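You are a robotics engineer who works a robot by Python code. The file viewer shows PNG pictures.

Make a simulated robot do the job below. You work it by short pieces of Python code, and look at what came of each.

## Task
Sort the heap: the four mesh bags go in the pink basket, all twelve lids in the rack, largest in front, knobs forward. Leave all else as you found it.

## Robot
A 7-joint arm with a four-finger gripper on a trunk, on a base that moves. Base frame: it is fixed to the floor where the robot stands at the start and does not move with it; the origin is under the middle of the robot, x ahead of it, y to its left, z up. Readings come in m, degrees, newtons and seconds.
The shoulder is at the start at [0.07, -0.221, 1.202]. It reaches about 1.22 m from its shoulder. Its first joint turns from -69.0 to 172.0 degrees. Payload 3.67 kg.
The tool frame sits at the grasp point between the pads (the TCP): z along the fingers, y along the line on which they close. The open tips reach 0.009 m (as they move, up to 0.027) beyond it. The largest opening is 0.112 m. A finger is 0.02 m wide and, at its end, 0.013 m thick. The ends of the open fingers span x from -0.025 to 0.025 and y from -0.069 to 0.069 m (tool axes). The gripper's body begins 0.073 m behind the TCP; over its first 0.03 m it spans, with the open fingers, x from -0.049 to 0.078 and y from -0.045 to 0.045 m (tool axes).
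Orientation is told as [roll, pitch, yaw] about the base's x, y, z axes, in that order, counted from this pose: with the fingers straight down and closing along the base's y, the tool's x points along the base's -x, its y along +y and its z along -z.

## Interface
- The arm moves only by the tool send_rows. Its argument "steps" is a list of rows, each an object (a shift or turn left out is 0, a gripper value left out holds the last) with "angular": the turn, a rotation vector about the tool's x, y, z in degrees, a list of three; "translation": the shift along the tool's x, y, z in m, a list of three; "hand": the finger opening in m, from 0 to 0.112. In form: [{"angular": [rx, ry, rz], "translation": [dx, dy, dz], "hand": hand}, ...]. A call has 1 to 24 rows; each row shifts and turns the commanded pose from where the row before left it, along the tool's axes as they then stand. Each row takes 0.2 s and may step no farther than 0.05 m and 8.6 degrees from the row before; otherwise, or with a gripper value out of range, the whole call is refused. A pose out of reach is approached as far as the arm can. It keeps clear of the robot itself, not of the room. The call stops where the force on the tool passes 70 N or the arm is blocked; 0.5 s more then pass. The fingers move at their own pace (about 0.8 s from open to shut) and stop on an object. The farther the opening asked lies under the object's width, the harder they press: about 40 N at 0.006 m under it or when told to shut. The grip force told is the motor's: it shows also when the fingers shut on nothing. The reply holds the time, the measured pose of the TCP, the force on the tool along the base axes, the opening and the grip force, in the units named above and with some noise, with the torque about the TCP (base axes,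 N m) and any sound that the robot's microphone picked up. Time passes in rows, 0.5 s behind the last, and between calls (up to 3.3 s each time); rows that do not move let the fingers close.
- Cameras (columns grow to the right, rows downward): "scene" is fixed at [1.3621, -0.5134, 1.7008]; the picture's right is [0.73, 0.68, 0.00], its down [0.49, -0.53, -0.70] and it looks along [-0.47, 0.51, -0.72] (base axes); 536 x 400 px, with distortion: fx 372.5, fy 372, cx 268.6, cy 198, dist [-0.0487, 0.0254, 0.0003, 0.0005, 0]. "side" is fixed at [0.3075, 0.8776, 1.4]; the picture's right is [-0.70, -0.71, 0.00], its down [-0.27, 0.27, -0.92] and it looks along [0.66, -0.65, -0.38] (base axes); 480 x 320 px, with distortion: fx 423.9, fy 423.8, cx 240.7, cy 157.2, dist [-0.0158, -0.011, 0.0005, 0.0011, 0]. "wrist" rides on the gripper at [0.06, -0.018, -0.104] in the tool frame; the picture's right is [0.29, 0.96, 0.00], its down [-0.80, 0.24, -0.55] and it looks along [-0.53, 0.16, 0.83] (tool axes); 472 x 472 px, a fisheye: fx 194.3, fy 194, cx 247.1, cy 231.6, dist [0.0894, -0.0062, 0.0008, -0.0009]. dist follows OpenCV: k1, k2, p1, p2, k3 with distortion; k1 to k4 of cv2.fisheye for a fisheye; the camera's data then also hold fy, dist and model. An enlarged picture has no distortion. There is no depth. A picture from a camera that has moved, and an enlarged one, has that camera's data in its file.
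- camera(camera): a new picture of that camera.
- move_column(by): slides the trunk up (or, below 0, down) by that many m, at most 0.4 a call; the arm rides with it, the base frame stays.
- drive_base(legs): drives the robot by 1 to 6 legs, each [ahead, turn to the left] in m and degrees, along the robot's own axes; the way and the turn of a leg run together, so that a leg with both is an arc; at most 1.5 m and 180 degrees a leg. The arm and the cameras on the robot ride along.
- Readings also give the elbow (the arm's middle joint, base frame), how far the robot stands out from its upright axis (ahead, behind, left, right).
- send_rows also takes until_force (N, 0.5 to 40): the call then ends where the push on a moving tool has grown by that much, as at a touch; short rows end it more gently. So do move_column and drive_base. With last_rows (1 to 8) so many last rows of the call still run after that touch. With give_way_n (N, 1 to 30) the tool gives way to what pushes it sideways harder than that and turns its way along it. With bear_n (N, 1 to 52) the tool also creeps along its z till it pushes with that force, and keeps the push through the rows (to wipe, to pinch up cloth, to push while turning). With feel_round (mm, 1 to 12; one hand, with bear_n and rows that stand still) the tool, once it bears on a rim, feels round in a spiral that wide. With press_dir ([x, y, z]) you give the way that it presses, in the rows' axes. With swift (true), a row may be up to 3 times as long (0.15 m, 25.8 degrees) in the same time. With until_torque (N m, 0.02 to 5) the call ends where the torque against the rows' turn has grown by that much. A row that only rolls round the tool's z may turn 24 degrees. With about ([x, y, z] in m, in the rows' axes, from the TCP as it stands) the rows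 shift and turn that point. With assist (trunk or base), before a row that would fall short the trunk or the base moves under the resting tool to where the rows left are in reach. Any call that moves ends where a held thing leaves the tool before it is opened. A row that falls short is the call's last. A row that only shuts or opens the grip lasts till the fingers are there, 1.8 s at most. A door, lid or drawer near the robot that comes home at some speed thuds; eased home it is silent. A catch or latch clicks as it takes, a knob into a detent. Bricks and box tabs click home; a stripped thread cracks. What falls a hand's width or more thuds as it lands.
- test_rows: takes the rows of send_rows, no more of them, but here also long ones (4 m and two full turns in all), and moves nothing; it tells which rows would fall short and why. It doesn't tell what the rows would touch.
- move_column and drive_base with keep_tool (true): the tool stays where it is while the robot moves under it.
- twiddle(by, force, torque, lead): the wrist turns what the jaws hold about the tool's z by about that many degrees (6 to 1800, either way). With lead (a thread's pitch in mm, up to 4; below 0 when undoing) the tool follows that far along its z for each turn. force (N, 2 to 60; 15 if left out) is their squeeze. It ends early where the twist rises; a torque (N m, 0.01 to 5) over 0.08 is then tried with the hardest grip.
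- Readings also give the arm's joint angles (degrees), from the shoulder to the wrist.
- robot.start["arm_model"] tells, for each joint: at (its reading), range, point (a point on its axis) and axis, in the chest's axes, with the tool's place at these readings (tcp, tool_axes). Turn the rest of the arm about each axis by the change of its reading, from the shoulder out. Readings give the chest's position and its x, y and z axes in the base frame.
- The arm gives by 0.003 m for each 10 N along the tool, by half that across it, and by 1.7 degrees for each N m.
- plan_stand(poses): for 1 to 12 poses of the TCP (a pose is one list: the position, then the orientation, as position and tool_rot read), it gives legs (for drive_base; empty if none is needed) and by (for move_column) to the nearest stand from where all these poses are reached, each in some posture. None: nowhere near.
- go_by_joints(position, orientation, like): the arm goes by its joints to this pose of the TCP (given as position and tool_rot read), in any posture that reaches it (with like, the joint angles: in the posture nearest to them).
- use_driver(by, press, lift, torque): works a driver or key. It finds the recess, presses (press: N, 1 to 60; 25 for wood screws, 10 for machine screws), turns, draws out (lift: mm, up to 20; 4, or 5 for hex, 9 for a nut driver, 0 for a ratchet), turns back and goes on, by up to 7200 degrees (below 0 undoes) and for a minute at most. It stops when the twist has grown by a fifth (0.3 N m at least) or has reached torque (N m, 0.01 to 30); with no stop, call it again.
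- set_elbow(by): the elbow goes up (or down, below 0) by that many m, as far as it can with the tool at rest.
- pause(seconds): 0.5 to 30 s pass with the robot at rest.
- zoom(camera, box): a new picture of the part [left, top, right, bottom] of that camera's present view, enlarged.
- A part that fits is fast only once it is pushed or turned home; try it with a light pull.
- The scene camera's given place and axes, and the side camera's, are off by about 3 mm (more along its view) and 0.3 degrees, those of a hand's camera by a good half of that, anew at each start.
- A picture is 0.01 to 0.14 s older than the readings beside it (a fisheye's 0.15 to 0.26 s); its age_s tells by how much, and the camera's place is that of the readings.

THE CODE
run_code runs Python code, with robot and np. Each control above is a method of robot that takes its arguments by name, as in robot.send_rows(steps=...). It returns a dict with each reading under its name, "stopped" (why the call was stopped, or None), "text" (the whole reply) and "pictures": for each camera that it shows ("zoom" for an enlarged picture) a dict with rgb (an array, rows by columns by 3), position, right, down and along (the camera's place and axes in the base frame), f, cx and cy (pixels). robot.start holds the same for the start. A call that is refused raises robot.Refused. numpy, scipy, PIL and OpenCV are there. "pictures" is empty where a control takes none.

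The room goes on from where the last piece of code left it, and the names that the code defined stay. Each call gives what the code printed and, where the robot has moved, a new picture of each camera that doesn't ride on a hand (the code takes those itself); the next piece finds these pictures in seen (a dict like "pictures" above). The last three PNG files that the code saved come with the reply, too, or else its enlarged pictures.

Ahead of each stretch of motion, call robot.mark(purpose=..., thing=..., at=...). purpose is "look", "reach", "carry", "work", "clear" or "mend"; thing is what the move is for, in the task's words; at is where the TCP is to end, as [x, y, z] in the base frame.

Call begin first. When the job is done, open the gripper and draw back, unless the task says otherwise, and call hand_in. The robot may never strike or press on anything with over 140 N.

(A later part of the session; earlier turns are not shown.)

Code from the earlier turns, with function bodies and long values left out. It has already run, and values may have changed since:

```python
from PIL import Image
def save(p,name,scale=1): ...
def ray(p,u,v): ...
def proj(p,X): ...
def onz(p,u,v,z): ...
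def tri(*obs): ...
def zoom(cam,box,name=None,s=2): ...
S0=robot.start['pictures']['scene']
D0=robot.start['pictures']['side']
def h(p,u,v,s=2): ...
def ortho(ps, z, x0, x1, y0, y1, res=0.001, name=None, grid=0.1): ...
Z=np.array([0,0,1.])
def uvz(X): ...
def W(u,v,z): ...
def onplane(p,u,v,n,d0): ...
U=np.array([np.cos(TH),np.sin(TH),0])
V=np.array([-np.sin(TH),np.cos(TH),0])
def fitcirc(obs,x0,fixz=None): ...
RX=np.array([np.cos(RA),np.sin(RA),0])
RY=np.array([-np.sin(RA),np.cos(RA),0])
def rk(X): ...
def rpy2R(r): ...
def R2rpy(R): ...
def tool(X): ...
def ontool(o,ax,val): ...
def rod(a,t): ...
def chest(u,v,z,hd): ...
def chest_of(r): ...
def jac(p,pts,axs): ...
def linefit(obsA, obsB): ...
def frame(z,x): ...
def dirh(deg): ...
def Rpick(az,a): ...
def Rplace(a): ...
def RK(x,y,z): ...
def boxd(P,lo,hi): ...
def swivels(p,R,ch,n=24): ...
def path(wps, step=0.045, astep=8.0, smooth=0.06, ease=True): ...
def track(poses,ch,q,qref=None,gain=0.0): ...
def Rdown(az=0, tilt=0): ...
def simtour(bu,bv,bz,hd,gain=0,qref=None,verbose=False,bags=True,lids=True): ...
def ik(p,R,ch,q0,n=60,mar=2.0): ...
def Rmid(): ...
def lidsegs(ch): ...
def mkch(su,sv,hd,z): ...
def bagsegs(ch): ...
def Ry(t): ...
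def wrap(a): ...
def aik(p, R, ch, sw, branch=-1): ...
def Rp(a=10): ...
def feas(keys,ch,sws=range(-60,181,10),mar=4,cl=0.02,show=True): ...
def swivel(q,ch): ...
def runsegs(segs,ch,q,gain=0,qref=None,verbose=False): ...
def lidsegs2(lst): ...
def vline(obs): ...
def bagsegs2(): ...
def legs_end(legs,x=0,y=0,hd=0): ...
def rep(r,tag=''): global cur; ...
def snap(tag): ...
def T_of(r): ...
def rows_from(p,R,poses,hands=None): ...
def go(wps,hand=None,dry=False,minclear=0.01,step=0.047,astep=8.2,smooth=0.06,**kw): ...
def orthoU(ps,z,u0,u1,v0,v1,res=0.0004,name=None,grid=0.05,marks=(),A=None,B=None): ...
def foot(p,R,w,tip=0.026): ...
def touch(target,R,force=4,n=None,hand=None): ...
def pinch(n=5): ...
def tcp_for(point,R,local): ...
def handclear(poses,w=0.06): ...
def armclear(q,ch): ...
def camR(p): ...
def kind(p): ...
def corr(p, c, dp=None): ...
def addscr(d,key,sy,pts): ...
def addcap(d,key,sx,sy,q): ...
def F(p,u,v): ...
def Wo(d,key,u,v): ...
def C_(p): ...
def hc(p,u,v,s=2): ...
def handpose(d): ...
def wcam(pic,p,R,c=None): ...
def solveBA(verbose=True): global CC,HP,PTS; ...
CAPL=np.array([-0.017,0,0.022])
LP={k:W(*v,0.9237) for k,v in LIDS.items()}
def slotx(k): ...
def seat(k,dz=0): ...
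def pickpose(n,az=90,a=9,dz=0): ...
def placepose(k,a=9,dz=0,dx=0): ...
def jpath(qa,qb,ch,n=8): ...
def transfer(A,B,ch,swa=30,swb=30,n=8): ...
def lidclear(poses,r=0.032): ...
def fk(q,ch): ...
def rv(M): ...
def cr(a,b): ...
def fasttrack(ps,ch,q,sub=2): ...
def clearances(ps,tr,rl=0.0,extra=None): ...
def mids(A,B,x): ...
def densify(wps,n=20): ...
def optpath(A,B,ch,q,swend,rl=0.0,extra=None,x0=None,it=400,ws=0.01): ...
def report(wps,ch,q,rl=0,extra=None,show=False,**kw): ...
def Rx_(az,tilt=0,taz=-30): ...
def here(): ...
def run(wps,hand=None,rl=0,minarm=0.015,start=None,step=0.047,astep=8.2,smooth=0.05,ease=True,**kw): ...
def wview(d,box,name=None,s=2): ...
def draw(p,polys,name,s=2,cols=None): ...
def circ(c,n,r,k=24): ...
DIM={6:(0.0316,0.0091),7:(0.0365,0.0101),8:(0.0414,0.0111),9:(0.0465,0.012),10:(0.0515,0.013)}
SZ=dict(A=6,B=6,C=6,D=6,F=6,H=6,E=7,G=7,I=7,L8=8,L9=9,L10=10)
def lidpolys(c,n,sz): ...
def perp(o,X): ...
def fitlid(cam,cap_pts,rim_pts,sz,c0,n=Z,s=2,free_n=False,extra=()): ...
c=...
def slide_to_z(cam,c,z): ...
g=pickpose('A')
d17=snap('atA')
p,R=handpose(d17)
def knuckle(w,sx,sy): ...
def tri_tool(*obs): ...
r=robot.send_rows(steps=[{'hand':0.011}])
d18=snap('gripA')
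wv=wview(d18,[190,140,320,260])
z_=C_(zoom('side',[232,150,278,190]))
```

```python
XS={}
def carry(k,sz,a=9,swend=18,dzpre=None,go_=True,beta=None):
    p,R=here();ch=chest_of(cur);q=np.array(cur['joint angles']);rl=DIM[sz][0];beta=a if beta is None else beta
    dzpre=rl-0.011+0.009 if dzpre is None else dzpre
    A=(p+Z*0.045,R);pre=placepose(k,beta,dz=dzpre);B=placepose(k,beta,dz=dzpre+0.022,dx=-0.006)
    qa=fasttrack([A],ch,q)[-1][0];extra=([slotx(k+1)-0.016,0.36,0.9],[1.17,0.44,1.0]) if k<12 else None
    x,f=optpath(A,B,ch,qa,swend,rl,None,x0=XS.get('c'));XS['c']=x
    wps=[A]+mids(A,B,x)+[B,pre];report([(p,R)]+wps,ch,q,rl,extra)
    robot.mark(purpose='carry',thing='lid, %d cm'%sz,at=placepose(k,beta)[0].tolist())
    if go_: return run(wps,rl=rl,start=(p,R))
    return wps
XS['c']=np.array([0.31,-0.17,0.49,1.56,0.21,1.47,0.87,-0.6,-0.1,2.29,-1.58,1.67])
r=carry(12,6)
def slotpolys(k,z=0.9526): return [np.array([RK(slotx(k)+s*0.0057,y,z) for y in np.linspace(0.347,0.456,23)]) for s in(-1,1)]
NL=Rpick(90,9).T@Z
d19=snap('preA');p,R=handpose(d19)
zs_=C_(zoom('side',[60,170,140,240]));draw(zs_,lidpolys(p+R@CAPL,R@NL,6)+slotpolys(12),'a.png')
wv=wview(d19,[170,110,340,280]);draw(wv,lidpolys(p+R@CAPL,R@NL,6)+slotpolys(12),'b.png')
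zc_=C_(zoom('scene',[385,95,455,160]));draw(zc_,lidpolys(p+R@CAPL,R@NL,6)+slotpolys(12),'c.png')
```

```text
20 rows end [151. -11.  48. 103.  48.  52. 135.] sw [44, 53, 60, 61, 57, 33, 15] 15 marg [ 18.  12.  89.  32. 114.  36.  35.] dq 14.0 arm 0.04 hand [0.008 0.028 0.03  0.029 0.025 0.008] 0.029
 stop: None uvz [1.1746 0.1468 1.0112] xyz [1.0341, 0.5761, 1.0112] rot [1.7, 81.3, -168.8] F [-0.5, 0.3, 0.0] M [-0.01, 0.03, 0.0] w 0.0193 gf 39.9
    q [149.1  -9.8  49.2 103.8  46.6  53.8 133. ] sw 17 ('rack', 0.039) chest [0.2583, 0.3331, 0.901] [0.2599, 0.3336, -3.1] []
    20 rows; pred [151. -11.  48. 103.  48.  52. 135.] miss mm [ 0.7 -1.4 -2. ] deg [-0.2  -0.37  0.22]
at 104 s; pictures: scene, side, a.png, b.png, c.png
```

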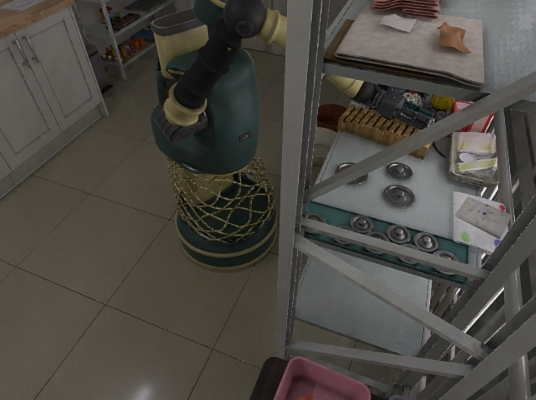

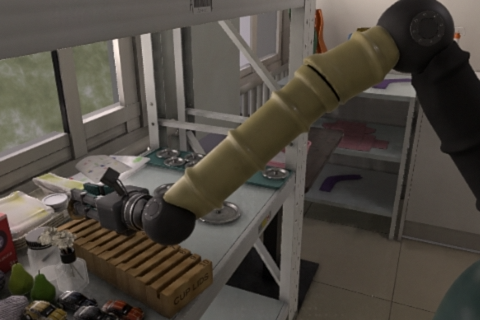

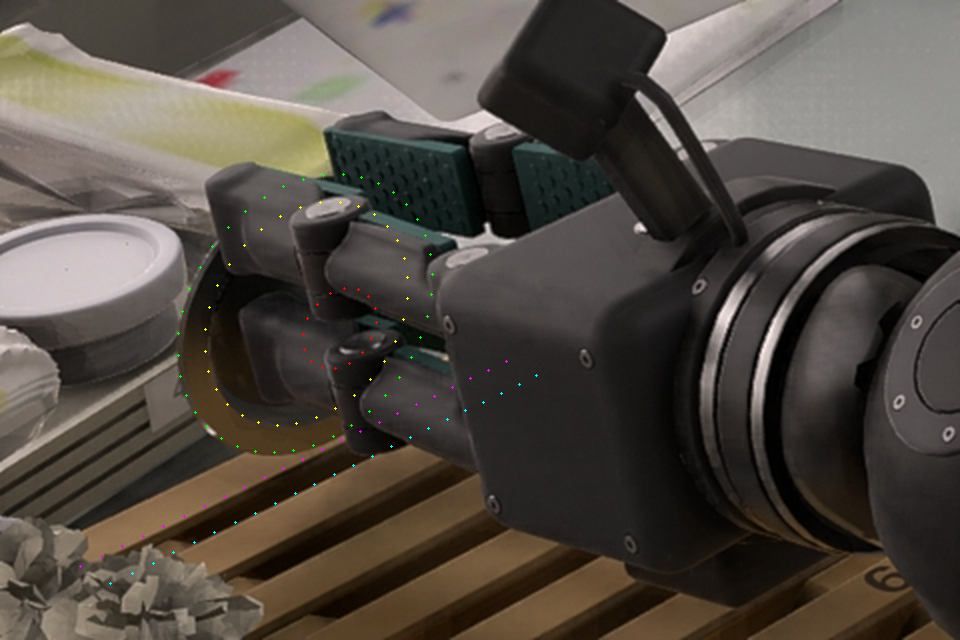

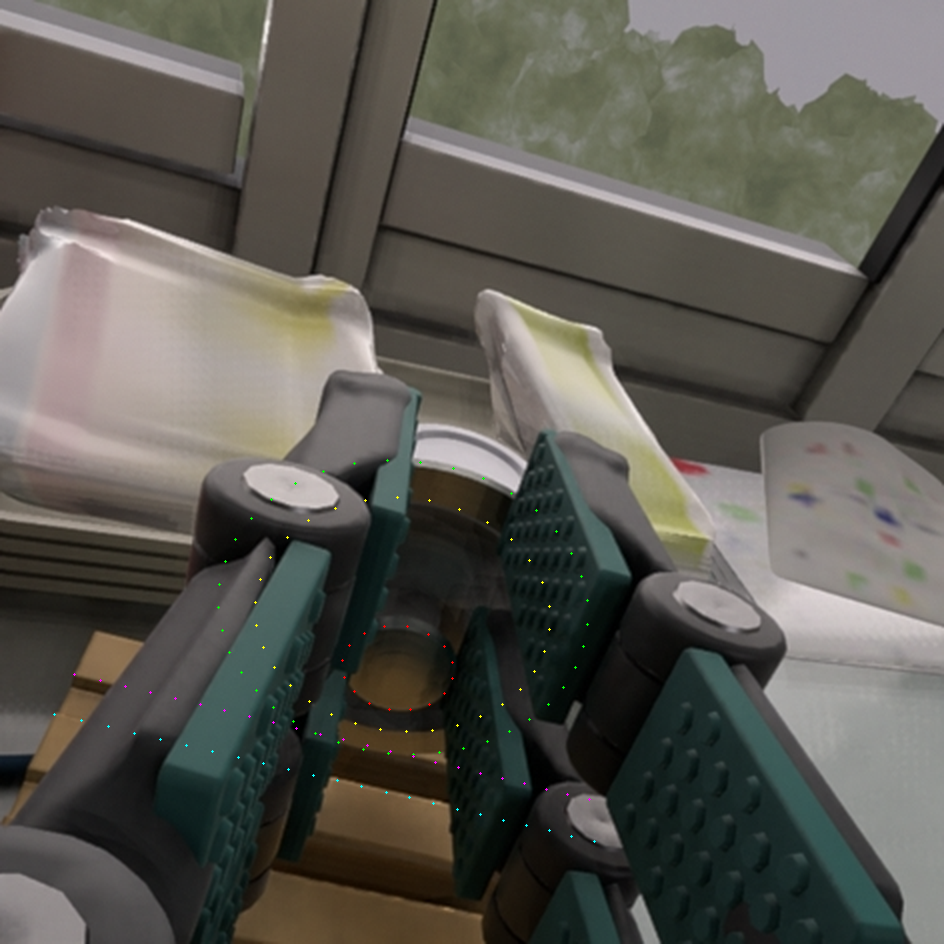

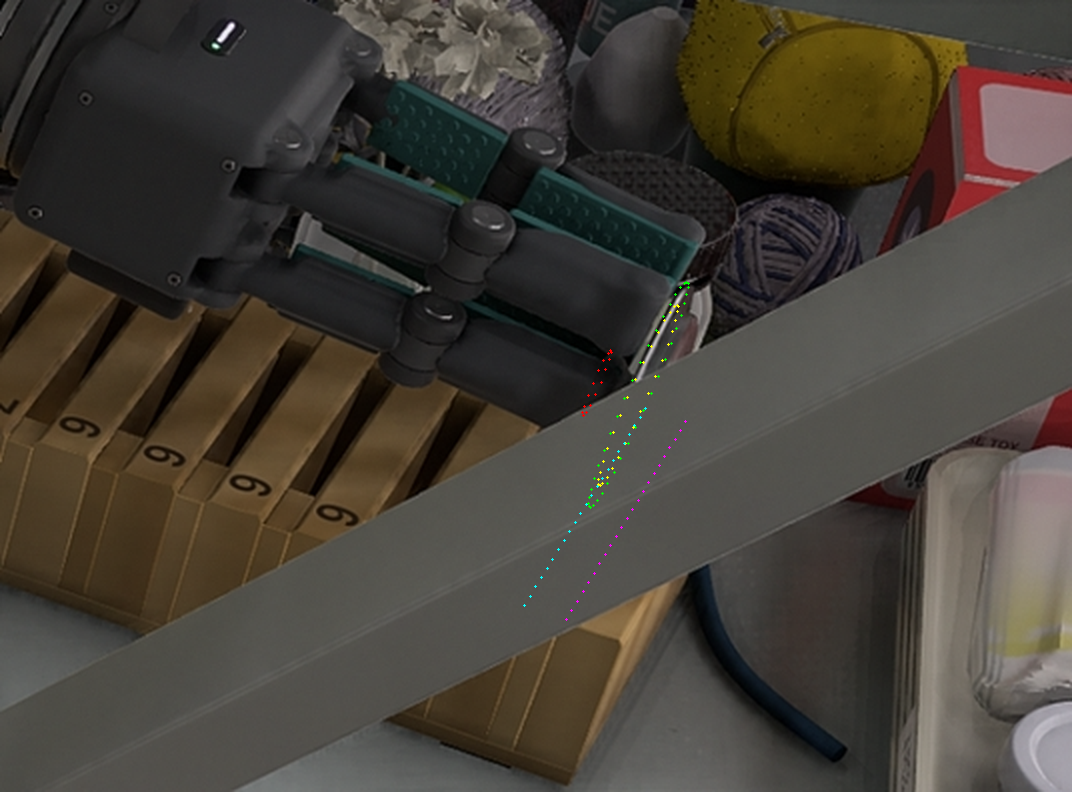

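```python
def insert(k,a=9,dz=0.005,dx=0,dy=0,f=2.5,capl=None):
    R=Rplace(a);tg=tcp_for(seat(k,dz)+RX*dx+RY*dy,R,CAPL if capl is None else capl);p,Rc=here()
    mid=tg.copy();mid[2]=p[2]-0.006
    return run([(mid,R),(tg,R)],step=0.008,smooth=0.0,ease=False,until_force=f,start=(p,Rc),minarm=0.005)
robot.mark(purpose='carry',thing='lid, 6 cm',at=placepose(12,dz=0.005)[0].tolist())
r=insert(12)
d20=snap('inA');p,R=handpose(d20);print('cap rk',rk(p+R@CAPL),'seat',rk(seat(12)))
zs_=C_(zoom('side',[60,180,150,260]));draw(zs_,lidpolys(p+R@CAPL,R@NL,6)+slotpolys(12),'a.png')
wv=wview(d20,[170,110,340,280]);draw(wv,lidpolys(p+R@CAPL,R@NL,6)+slotpolys(12),'b.png')
zc_=C_(zoom('scene',[365,95,445,160]));draw(zc_,lidpolys(p+R@CAPL,R@NL,6)+slotpolys(12),'c.png')
```

```text
stop: None uvz [1.1746 0.1492 0.9896] xyz [1.0332, 0.5784, 0.9896] rot [-1.0, 81.0, -171.8] F [0.5, -0.5, -0.3] M [-0.03, -0.02, -0.02] w 0.0193 gf 39.8
    q [147.5 -10.6  49.1 104.2  45.8  55.5 134.5] sw 18 ('rack', 0.017) chest [0.2584, 0.3332, 0.901] [0.2599, 0.3336, -3.1] []
    3 rows; pred [148. -11.  49. 104.  45.  55. 135.] miss mm [-0.2  1.1  0.4] deg [ 0.17  0.03 -0.18]
cap rk [1.1326 0.4021 0.9689] seat [1.1326 0.401  0.9635]
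at 106 s; pictures: scene, side, a.png, b.png, c.png
```

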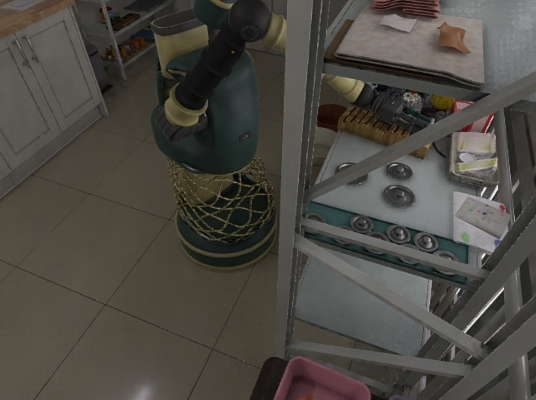

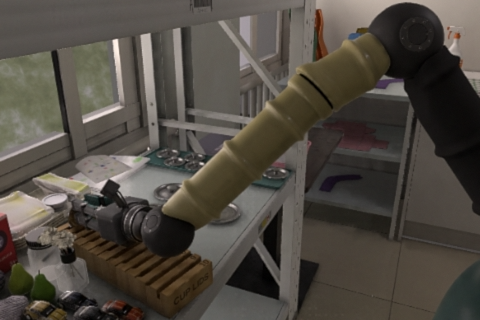

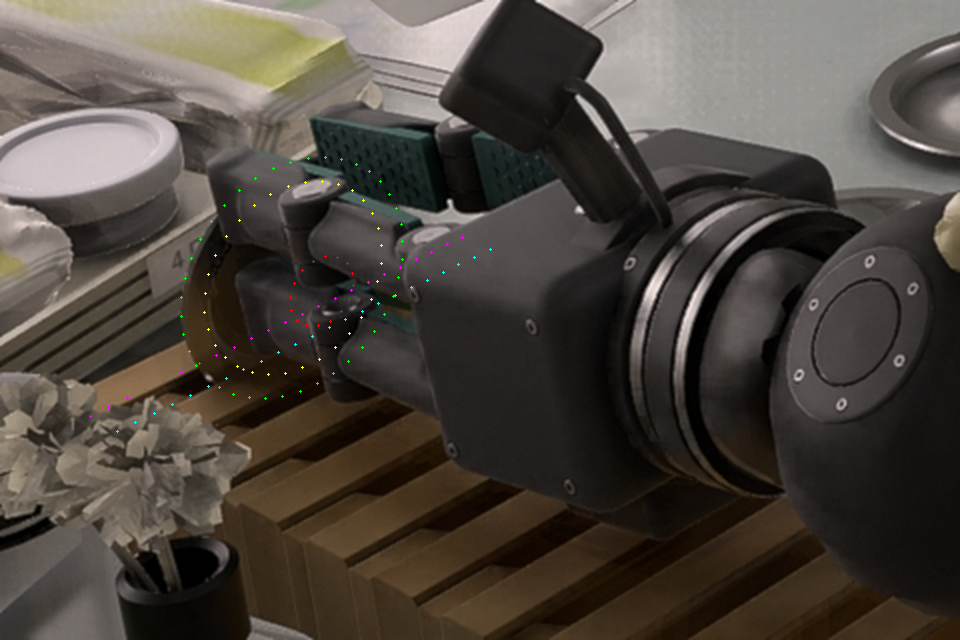

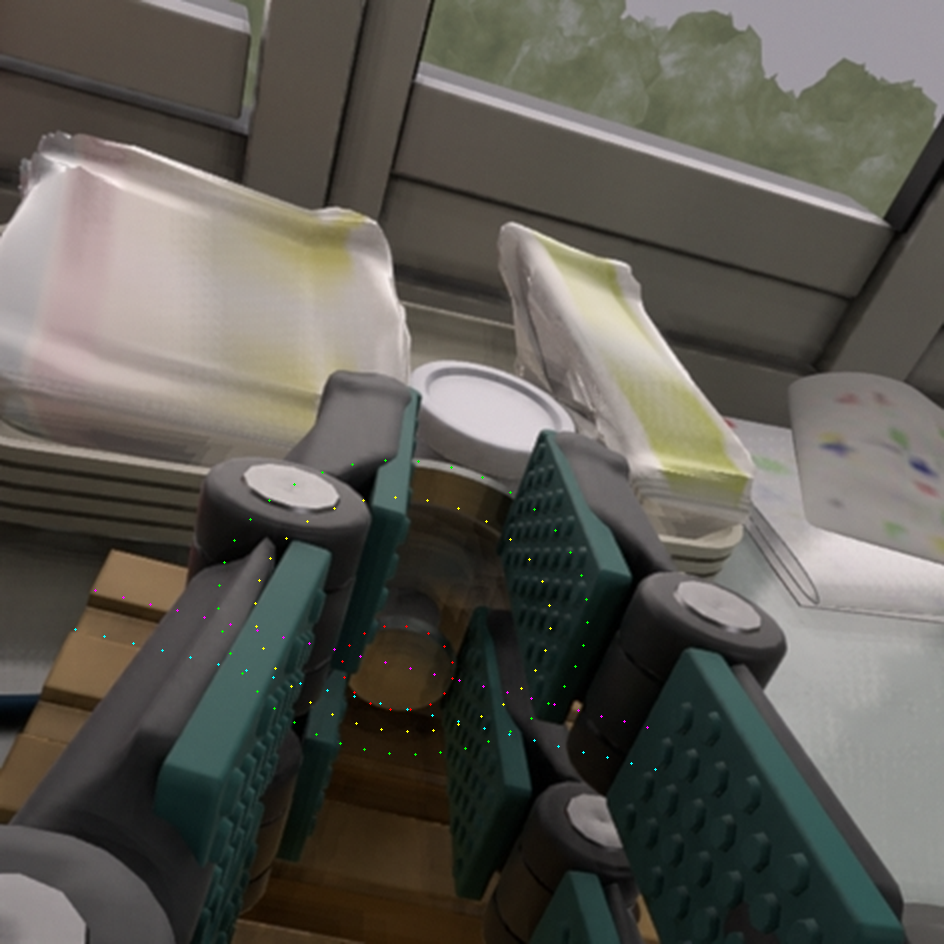

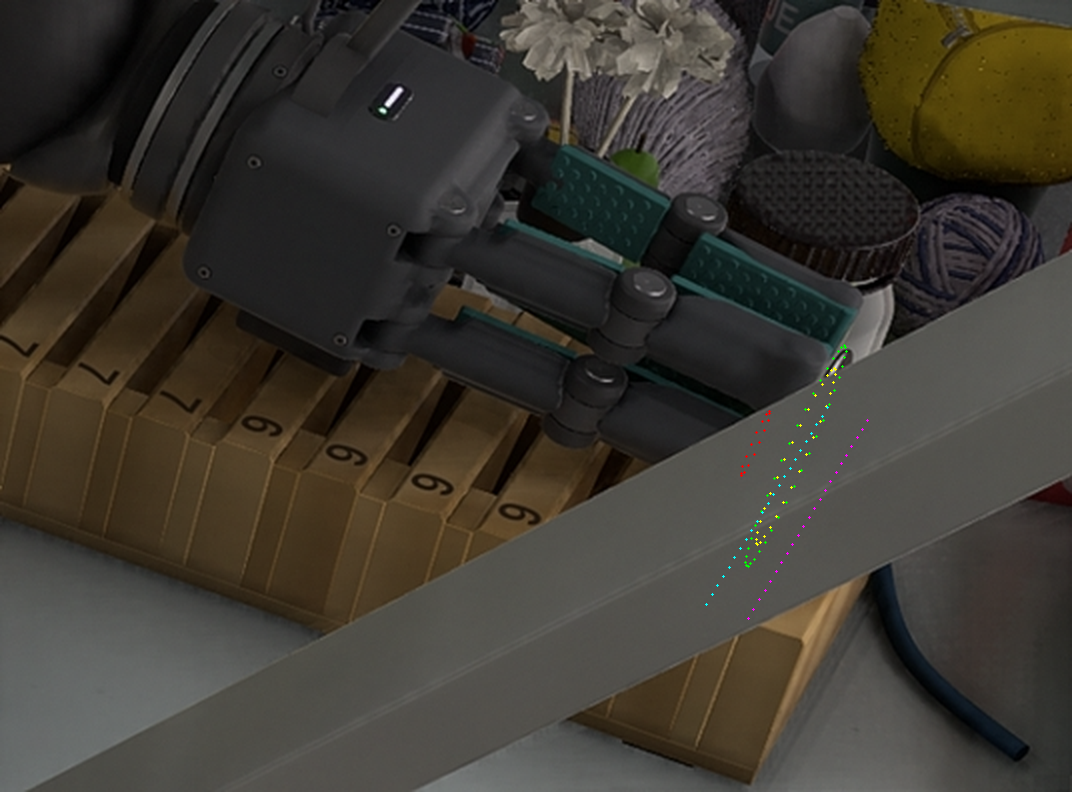

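```python
robot.mark(purpose='clear',thing='lid, 6 cm',at=cur['position'])
r=robot.send_rows(steps=[{'hand':0.038}]);rep(r);print(r['text'][-200:])
d21=snap('relA');p,R=handpose(d21)
zs_=C_(zoom('side',[60,180,150,260]));draw(zs_,lidpolys(seat(12),-RX,6)+slotpolys(12),'a.png')
wv=wview(d21,[170,110,340,280]);draw(wv,lidpolys(seat(12),-RX,6)+slotpolys(12),'b.png')
zt=C_(zoom('side',[215,150,295,190]));draw(zt,sum([lidpolys(LP[n],Z,SZ[n]) for n in 'BEFG'],[]),'c.png',cols=[(255,0,0),(0,255,0),(255,255,0)])
```

```text
stop: None uvz [1.1747 0.1496 0.9891] xyz [1.0331, 0.5787, 0.9891] rot [-1.0, 81.0, -171.8] F [-0.3, 0.5, 0.0] M [0.0, 0.02, 0.01] w 0.0375 gf 0.5
    q [147.5 -10.6  49.1 104.2  45.8  55.5 134.5] sw 18 ('rack', 0.017) chest [0.2585, 0.3332, 0.901] [0.2599, 0.3336, -3.1] []
heading: [0.2599, 0.3336, -3.1]
stands out: [0.796, 0.28, 0.322, 0.3]
chest position: [0.2585, 0.3332, 0.901]
chest axes: [[0.9986, -0.0533, -0.0002], [0.0533, 0.9986, 0.0001], [0.0002, -0.0001, 1.0]]
at 106 s; pictures: scene, side, a.png, b.png, c.png
```

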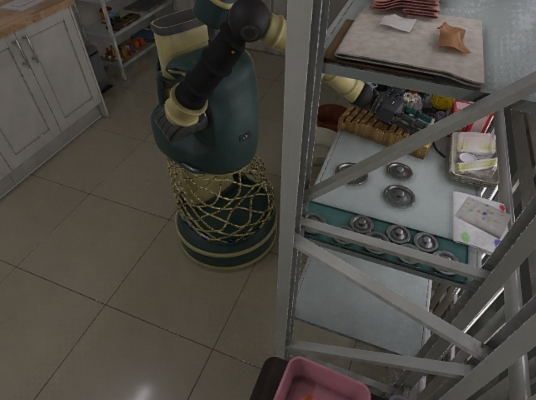

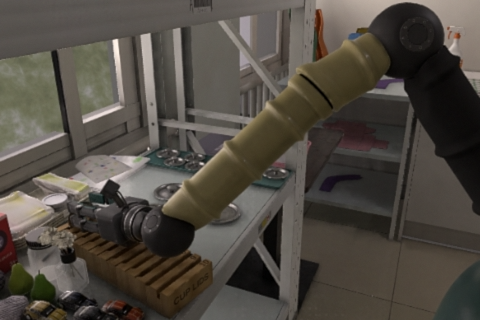

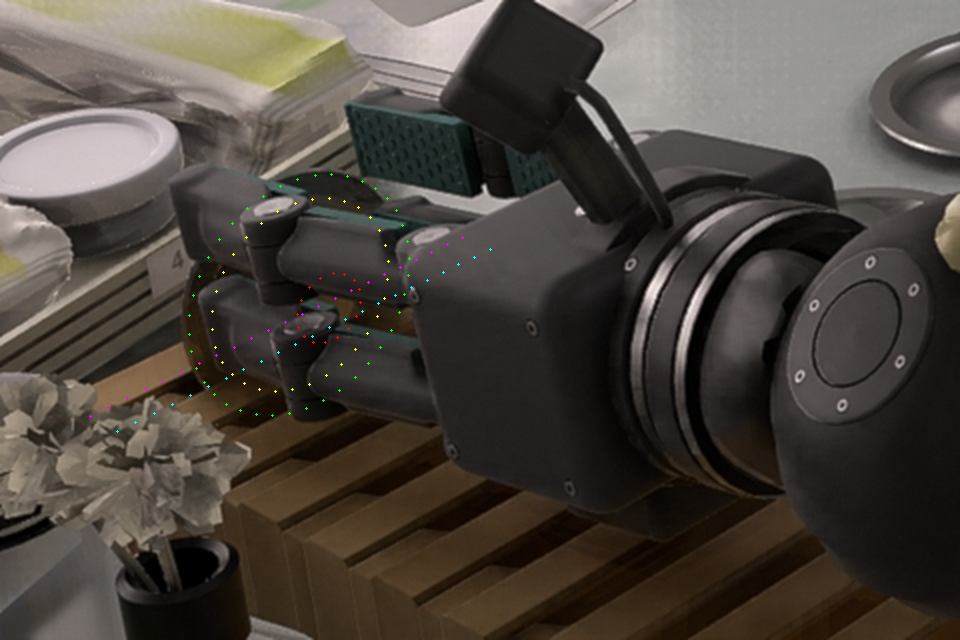

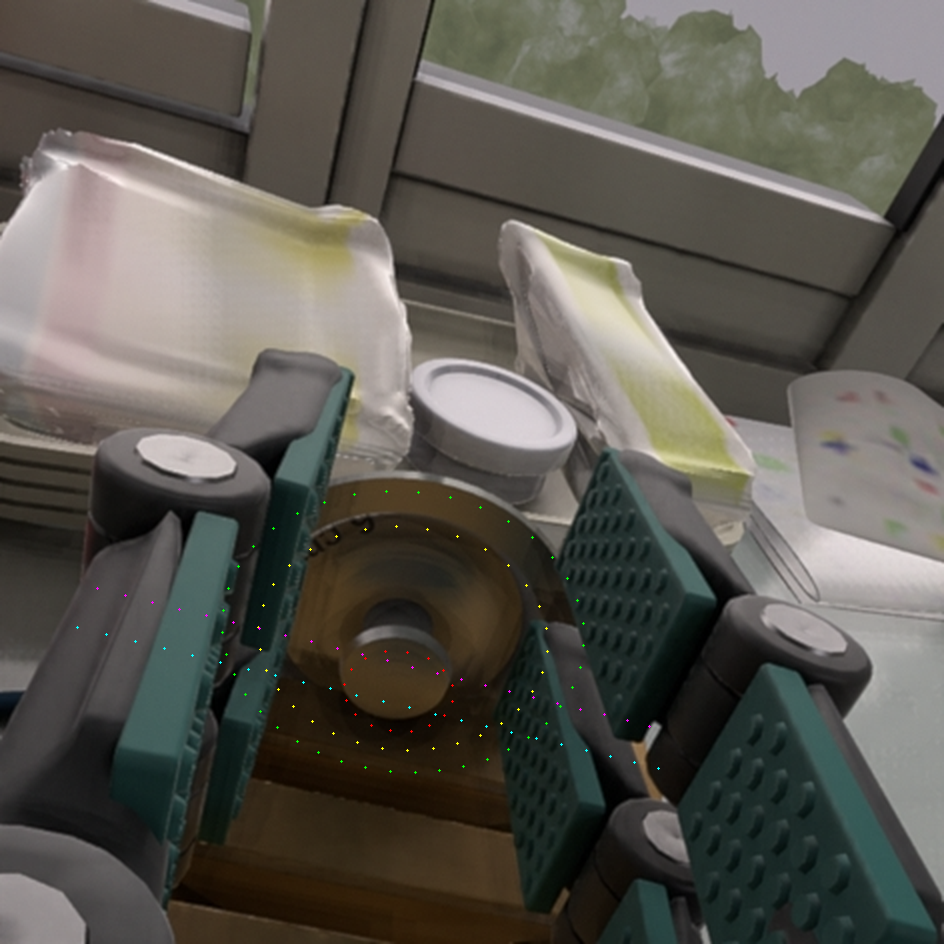

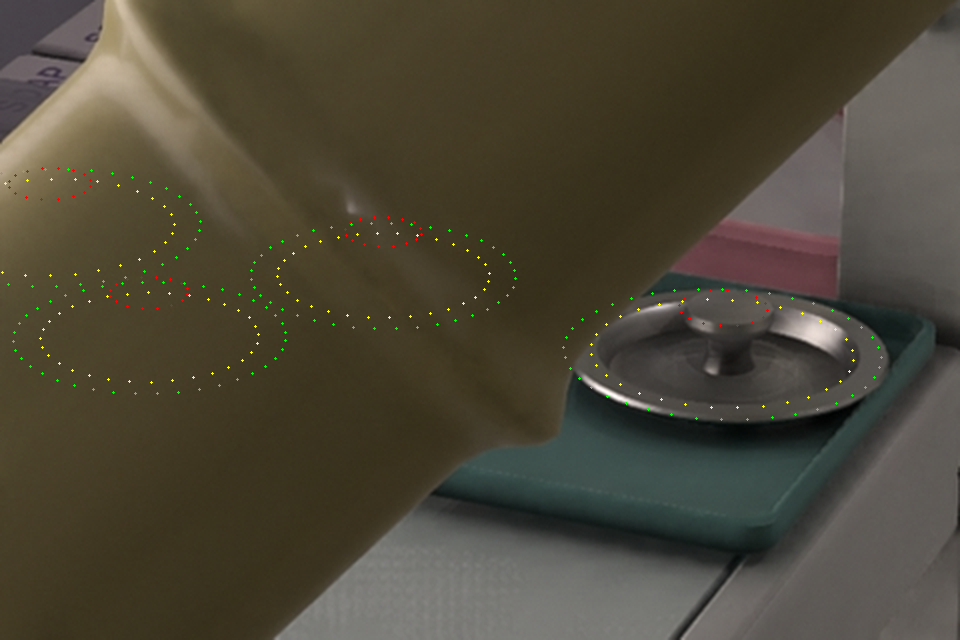

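```python
XS['r']=np.r_[XS['c'][6:],XS['c'][:6]]
def fetch(n,a=9,az=90,swend=42,go_=True,hand=None,k=None):
    p,R=here();ch=chest_of(cur);q=np.array(cur['joint angles']);sz=SZ[n]
    S1=(p-RX*0.014+Z*0.012,R);A=(p-RX*0.022+Z*0.05,R);hov=pickpose(n,az,a,dz=0.028);B=pickpose(n,az,a,dz=0.05)
    extra=None if k is None else ([slotx(k)-0.016,0.35,0.9],[1.17,0.45,1.0])
    qa=fasttrack([S1,A],ch,q)[-1][0]
    x,f=optpath(A,B,ch,qa,swend,0,None,x0=XS.get('r'));XS['r']=x
    wps=[S1,A]+mids(A,B,x)+[B,hov];report([(p,R)]+wps,ch,q,0,extra,smooth=0.03)
    robot.mark(purpose='reach',thing='lid, %d cm'%sz,at=pickpose(n,az,a)[0].tolist())
    if go_: return run(wps,start=(p,R),smooth=0.03,hand=hand or 2*DIM[sz][1]+0.02,minarm=0.012)
    return wps
def showrack(ks,name,box=[60,185,220,310]):
    z=C_(zoom('side',box));return draw(z,sum([lidpolys(seat(k),-RX,SLOT[k])[:2] for k in ks],[]),name,cols=[(255,0,0),(0,255,0)]),z
SLOT={1:10,2:9,3:8,4:7,5:7,6:7,7:6,8:6,9:6,10:6,11:6,12:6}
r=fetch('B',k=12)
d22=snap('hovB');wv=wview(d22,[190,130,330,270]);draw(wv,lidpolys(LP['B'],Z,6),'a.png')
_,zr=showrack([12],'b.png',[65,190,125,240]);zc_=C_(zoom('scene',[400,115,445,160]));draw(zc_,lidpolys(seat(12),-RX,6),'c.png')
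```

```text
20 rows end [140.  14.  37.  78. -43. -78.  99.] sw [18, 29, 49, 51, 51, 44, 36] 35 marg [ 19.  13.  97.  31. 116.  36.  39.] dq 13.0 arm 0.037 hand [0.008 0.011 0.014 0.04  0.031 0.014] 0.013
 stop: None uvz [ 1.0762 -0.2589  0.9735] xyz [1.0948, 0.1631, 0.9735] rot [-0.4, -8.8, -67.9] F [0.6, -0.7, 0.5] M [0.04, -0.01, -0.01] w 0.0375 gf 0.0
    q [140.5  14.   36.2  78.1 -41.9 -77.7  98.7] sw 34 ('upper', 0.069) chest [0.2597, 0.3338, 0.9024] [0.2599, 0.3336, -3.1] []
    20 rows; pred [140.  14.  37.  78. -43. -78.  99.] miss mm [ 0.3 -0.7  2.4] deg [ 0.02  0.45 -0.01]
at 111 s; pictures: scene, side, a.png, b.png, c.png
```

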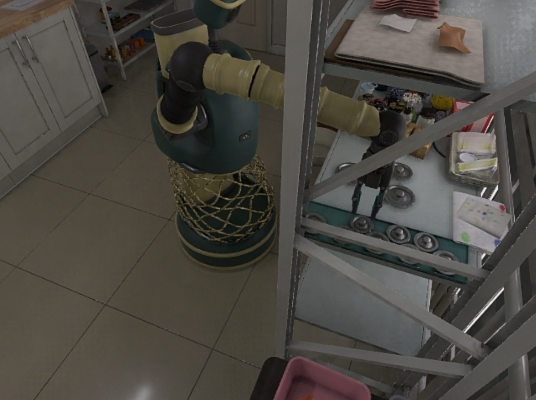

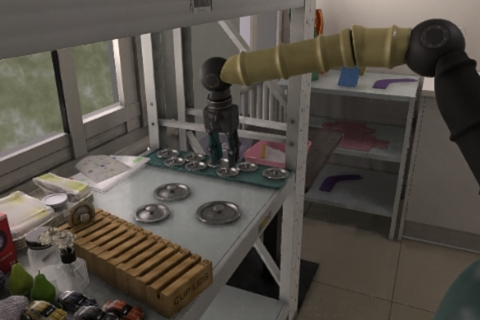

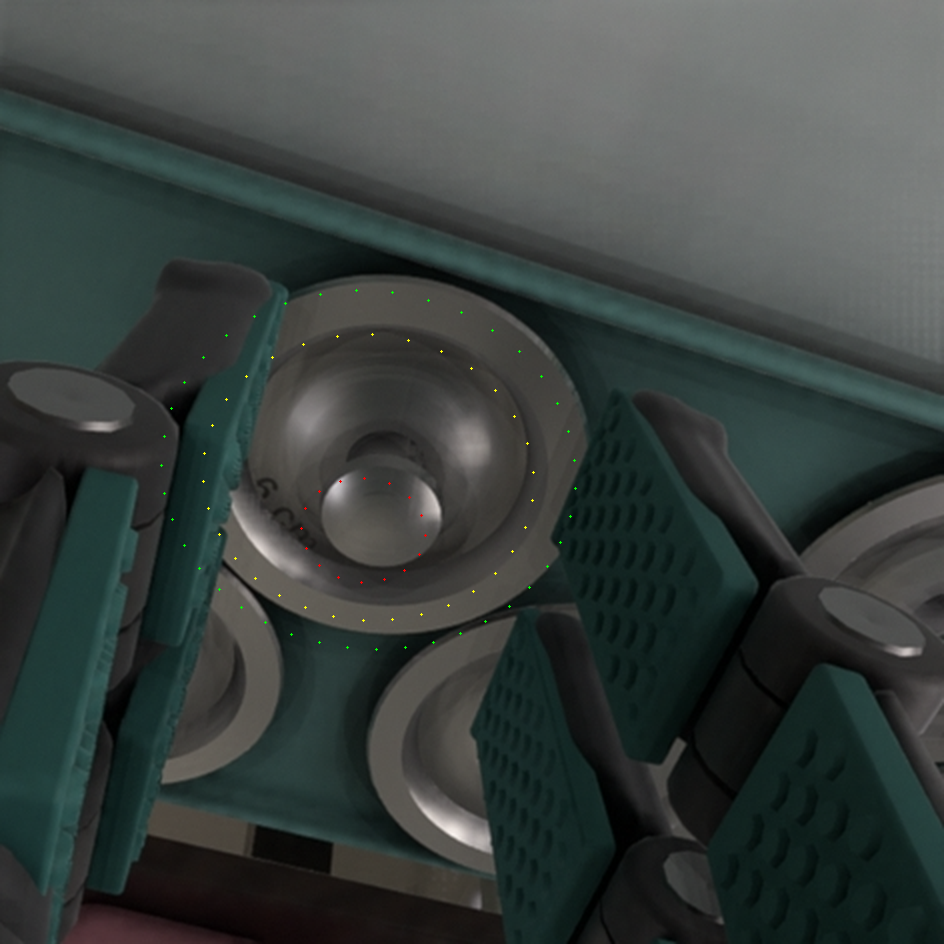

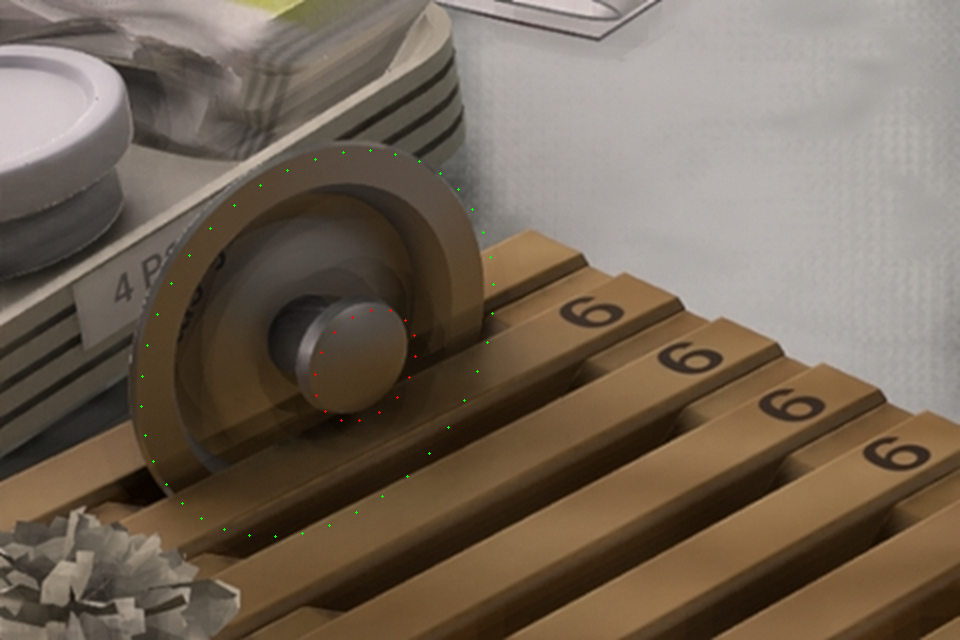

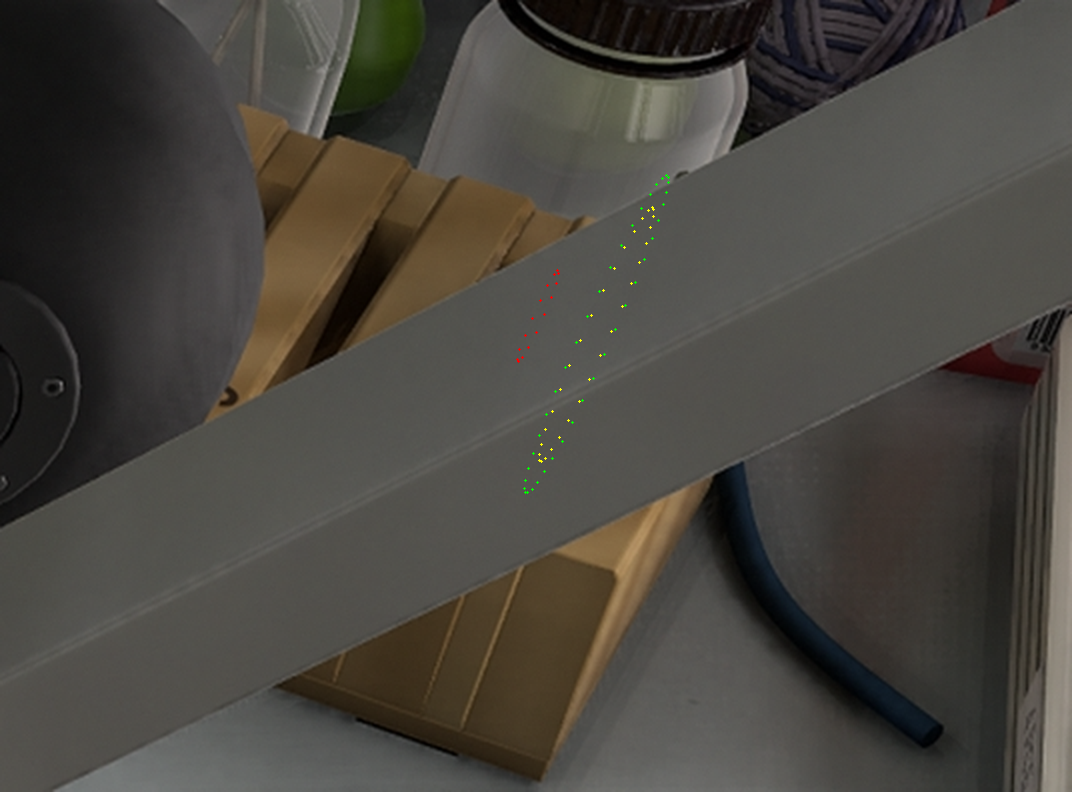

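```python
from scipy.ndimage import gaussian_filter,map_coordinates
def edgefit(cam,c0,n,sz,A,B,rng=0.006,circles=None):
    im=gaussian_filter(np.sqrt(cam['rgb'].astype(float)),(0.9,0.9,0))
    circles=circles or [(0.0008,DIM[sz][1],24),(-0.0108,DIM[sz][0],72),(-0.0104,DIM[sz][0]-0.0063,48)]
    P=np.vstack([circ(c0+n*o,n,r,k) for o,r,k in circles]);Pn=np.vstack([circ(c0+n*o,n,r+0.001,k) for o,r,k in circles])
    def score(a,b):
        s=A*a+B*b;uv=proj(cam,P+s);nn=proj(cam,Pn+s)-uv;nn/=np.linalg.norm(nn,axis=1)[:,None]+1e-9
        g=0
        for ch_ in range(3):
            f=lambda t:map_coordinates(im[...,ch_],[(uv+nn*t)[:,1],(uv+nn*t)[:,0]],order=1,mode='nearest');g=g+(f(1.2)-f(-1.2))**2
        return np.minimum(np.sqrt(g),1.5).mean()
    gs=np.arange(-rng,rng+1e-9,0.0005);S=np.array([[score(a,b) for b in gs] for a in gs]);i,j=np.unravel_index(S.argmax(),S.shape)
    g2=np.arange(-0.0005,0.00051,0.0001);S2=np.array([[score(gs[i]+a,gs[j]+b) for b in g2] for a in g2]);i2,j2=np.unravel_index(S2.argmax(),S2.shape)
    a,b=gs[i]+g2[i2],gs[j]+g2[j2];return c0+A*a+B*b,(round(a*1000,1),round(b*1000,1)),round(S2.max()/np.median(S),2)
def side_by(ims,name):
    H=max(i.height for i in ims);o=Image.new('RGB',(sum(i.width for i in ims),H));x=0
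    for i in ims:o.paste(i,(x,0));x+=i.width
    o.save(name)
def locate(n,box=[190,130,330,270]):
    d=snap('hov'+n);wv=wview(d,box);c,off,q=edgefit(wv,LP[n],Z,SZ[n],U,V);print('locate',n,off,q);return c,draw(wv,lidpolys(c,Z,SZ[n]),None,s=1)
LP['B'][2]=0.924
cB,im=locate('B');im.save('a.png')
```

```text
locate B (np.float64(1.5), np.float64(3.4)) 1.7
at 111 s; pictures: a.png
```

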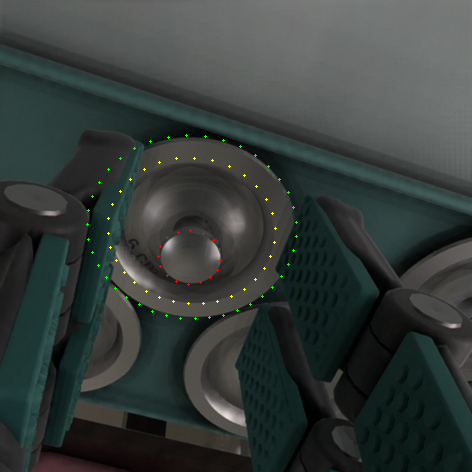

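```python
def grasp(n,c,az=90,a=9,dz=-0.0005):
    LP[n]=c-dirh(az-90)*0.0005;g=pickpose(n,az,a,dz=dz);p,R=here();sz=SZ[n]
    robot.mark(purpose='reach',thing='lid, %d cm'%sz,at=g[0].tolist())
    mid=g[0]+Z*0.012;ps=[(mid,g[1]),(g[0]+Z*0.003,g[1]),g]
    rows=rows_from(p,R,ps)+[{'hand':round(2*DIM[sz][1]-0.007,4)}]
    r=robot.send_rows(steps=rows);rep(r,'grasp');p,R=here();print('   miss',((p-g[0])*1000).round(1))
    return r
def inhand(sz,a=9,box=[190,140,320,260]):
    d=snap('grip');p,R=handpose(d);wv=wview(d,box);n=R@(Rpick(90,a).T@Z)
    return draw(wv,lidpolys(p+R@CAPL,n,sz),None,s=1)
r=grasp('B',cB)
inhand(6).save('a.png')
```

```text
grasp stop: None uvz [ 1.0768 -0.2544  0.9422] xyz [1.0937, 0.1675, 0.9422] rot [0.3, -9.2, -68.1] F [-0.6, 0.6, 0.3] M [-0.05, 0.04, 0.01] w 0.0187 gf 24.6
    q [139.7  14.   35.8  80.6 -43.1 -74.5 100.6] sw 34 ('post', 0.075) chest [0.2603, 0.3324, 0.901] [0.2599, 0.3336, -3.1] []
   miss [-1.1  0.2 -0.6]
at 112 s; pictures: scene, side, a.png
```

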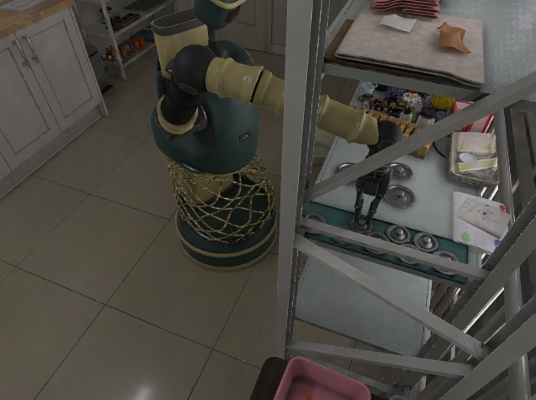

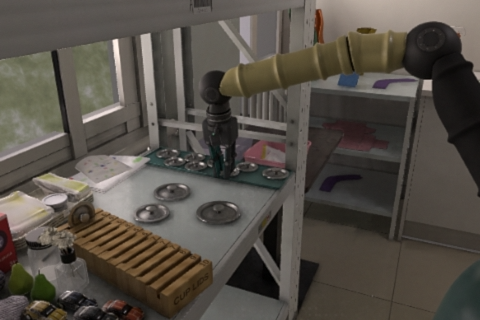

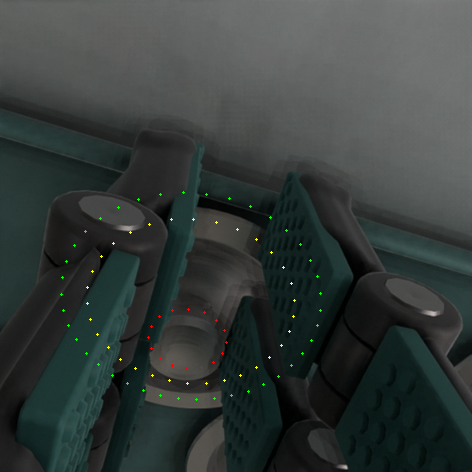

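```python
def check(k,a=9):
    d=snap('pre%d'%k);p,R=handpose(d);sz=SLOT[k];n=R@(Rpick(90,a).T@Z);c=p+R@CAPL
    u=proj(C_(D0),c)[0];w=24+sz*2.6;zs_=C_(zoom('side',[int(u[0]-w),int(u[1]-w*0.6),int(u[0]+w*0.8),min(320,int(u[1]+w*0.75))]))
    u=proj(C_(S0),c)[0];w=17+sz*1.0;zc_=C_(zoom('scene',[int(u[0]-w),int(u[1]-w*0.75),int(u[0]+w),int(u[1]+w*0.75)]))
    wv=wview(d,[190,140,320,270]);pol=lidpolys(c,n,sz)+slotpolys(k,0.9526-0.0009*(sz-6))
    print('cap rk',rk(c),'seat',rk(seat(k)))
    draw(zs_,pol,'a.png');side_by([draw(wv,pol,None,1),draw(zc_,pol,None,1)],'b.png');return d,zs_,zc_,wv
r=carry(11,6);ck=check(11)
```

```text
20 rows end [153. -11.  49. 107.  48.  53. 136.] sw [34, 42, 49, 51, 50, 31, 14] 14 marg [ 16.  12.  97.  30. 116.  38.  36.] dq 13.0 arm 0.041 hand [0.008 0.028 0.03  0.006 0.011 0.008] 0.006
 stop: None uvz [1.1503 0.1533 1.0127] xyz [1.0091, 0.573, 1.0127] rot [-1.2, 81.0, -171.6] F [0.2, -0.6, -0.4] M [-0.01, -0.01, -0.04] w 0.0187 gf 40.0
    q [150.5  -9.   50.8 106.7  47.7  55.5 133.5] sw 18 ('rack', 0.042) chest [0.2602, 0.3327, 0.9012] [0.2599, 0.3336, -3.1] []
    20 rows; pred [153. -11.  49. 107.  48.  53. 136.] miss mm [ 0.2 -0.  -0.1] deg [0.16 0.02 0.2 ]
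cap rk [1.1078 0.4011 0.993 ] seat [1.1076 0.401  0.9635]
at 117 s; pictures: scene, side, a.png, b.png
```

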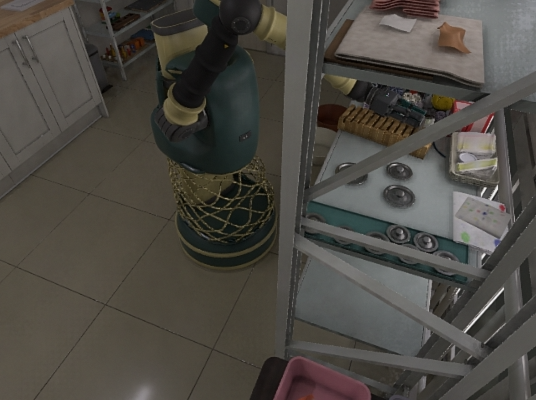

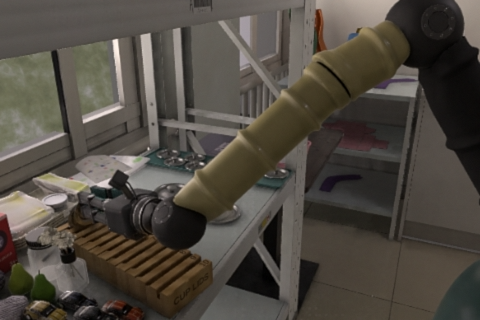

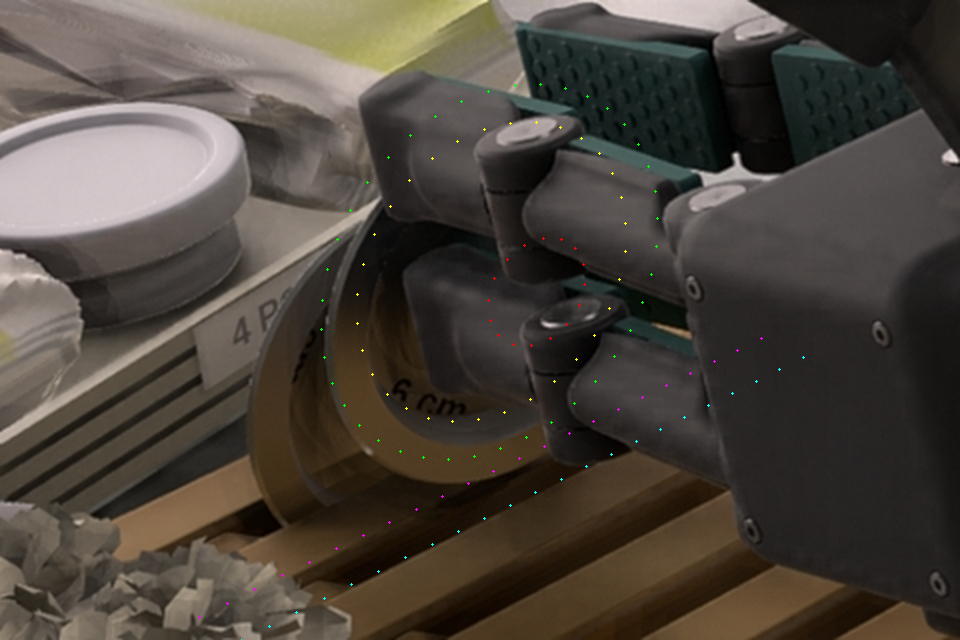

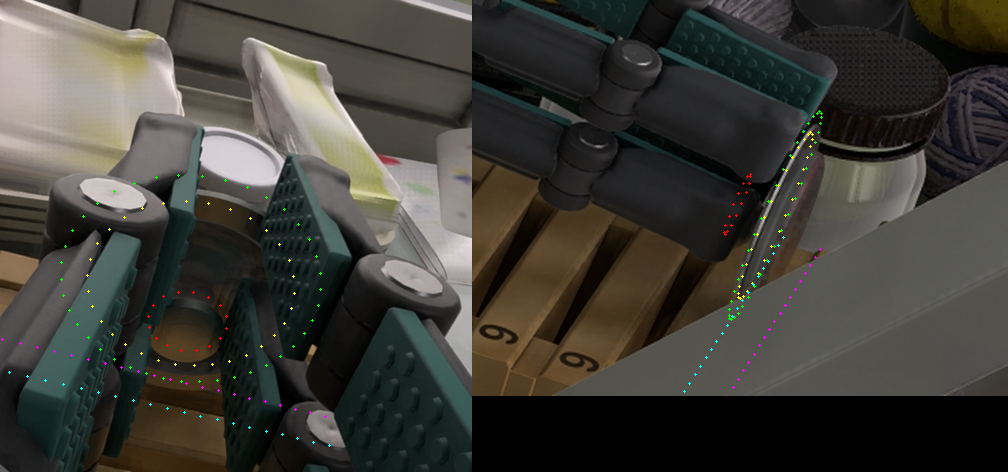

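```python
def release(sz):
    robot.mark(purpose='clear',thing='lid, %d cm'%sz,at=cur['position'])
    r=robot.send_rows(steps=[{'hand':round(2*DIM[sz][1]+0.02,4)}]);print('released w',r['gripper_width'],'F',r['force']);global cur;cur=r;return r
```

```text
Traceback (most recent call last):
  File "code67", line 4
SyntaxError: name 'cur' is used prior to global declaration
at 117 s; pictures: none, as the robot has not moved
```

```python
def release(sz):
    global cur
    robot.mark(purpose='clear',thing='lid, %d cm'%sz,at=cur['position'])
    r=robot.send_rows(steps=[{'hand':round(2*DIM[sz][1]+0.02,4)}]);print('released w',r['gripper_width'],'F',r['force']);cur=r;return r
def putin(k,a=9,dz=0.005,dx=0,dy=0,ok=0.005):
    robot.mark(purpose='carry',thing='lid, %d cm'%SLOT[k],at=placepose(k,a,dz=dz)[0].tolist())
    r=insert(k,a,dz,dx,dy);p,R=here();hgt=(p+R@CAPL)[2]-seat(k)[2];print('height over seat',round(hgt,4))
    if hgt>dz+ok: print('NOT IN');return False
    release(SLOT[k]);d=snap('rel%d'%k);wv=wview(d,[170,110,340,280]);draw(wv,lidpolys(seat(k),-RX,SLOT[k]),'c.png',1);return True
ok=putin(11,dz=0.006)
```

```text
stop: stopped in row 3: the force on the tool changed by as much as was asked; the commanded pose now lies on the row's line, as far along as the tool got uvz [1.1508 0.1539 0.993 ] xyz [1.0094, 0.5738, 0.993] rot [-0.7, 81.0, -171.7] F [0.6, 0.4, 0.0] M [0.0, -0.01, 0.0] w 0.0187 gf 39.8
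    q [149.   -9.7  50.5 107.3  46.5  57.2 134.9] sw 18 ('rack', 0.02) chest [0.2604, 0.3327, 0.9012] [0.2599, 0.3336, -3.1] []
    3 rows; pred [149. -10.  50. 107.  46.  57. 135.] miss mm [0.9 0.4 3.6] deg [ 0.14  0.01 -0.32]
height over seat 0.0096
released w 0.0385 F [0.5, 0.0, 0.0]
at 119 s; pictures: scene, side, c.png
```

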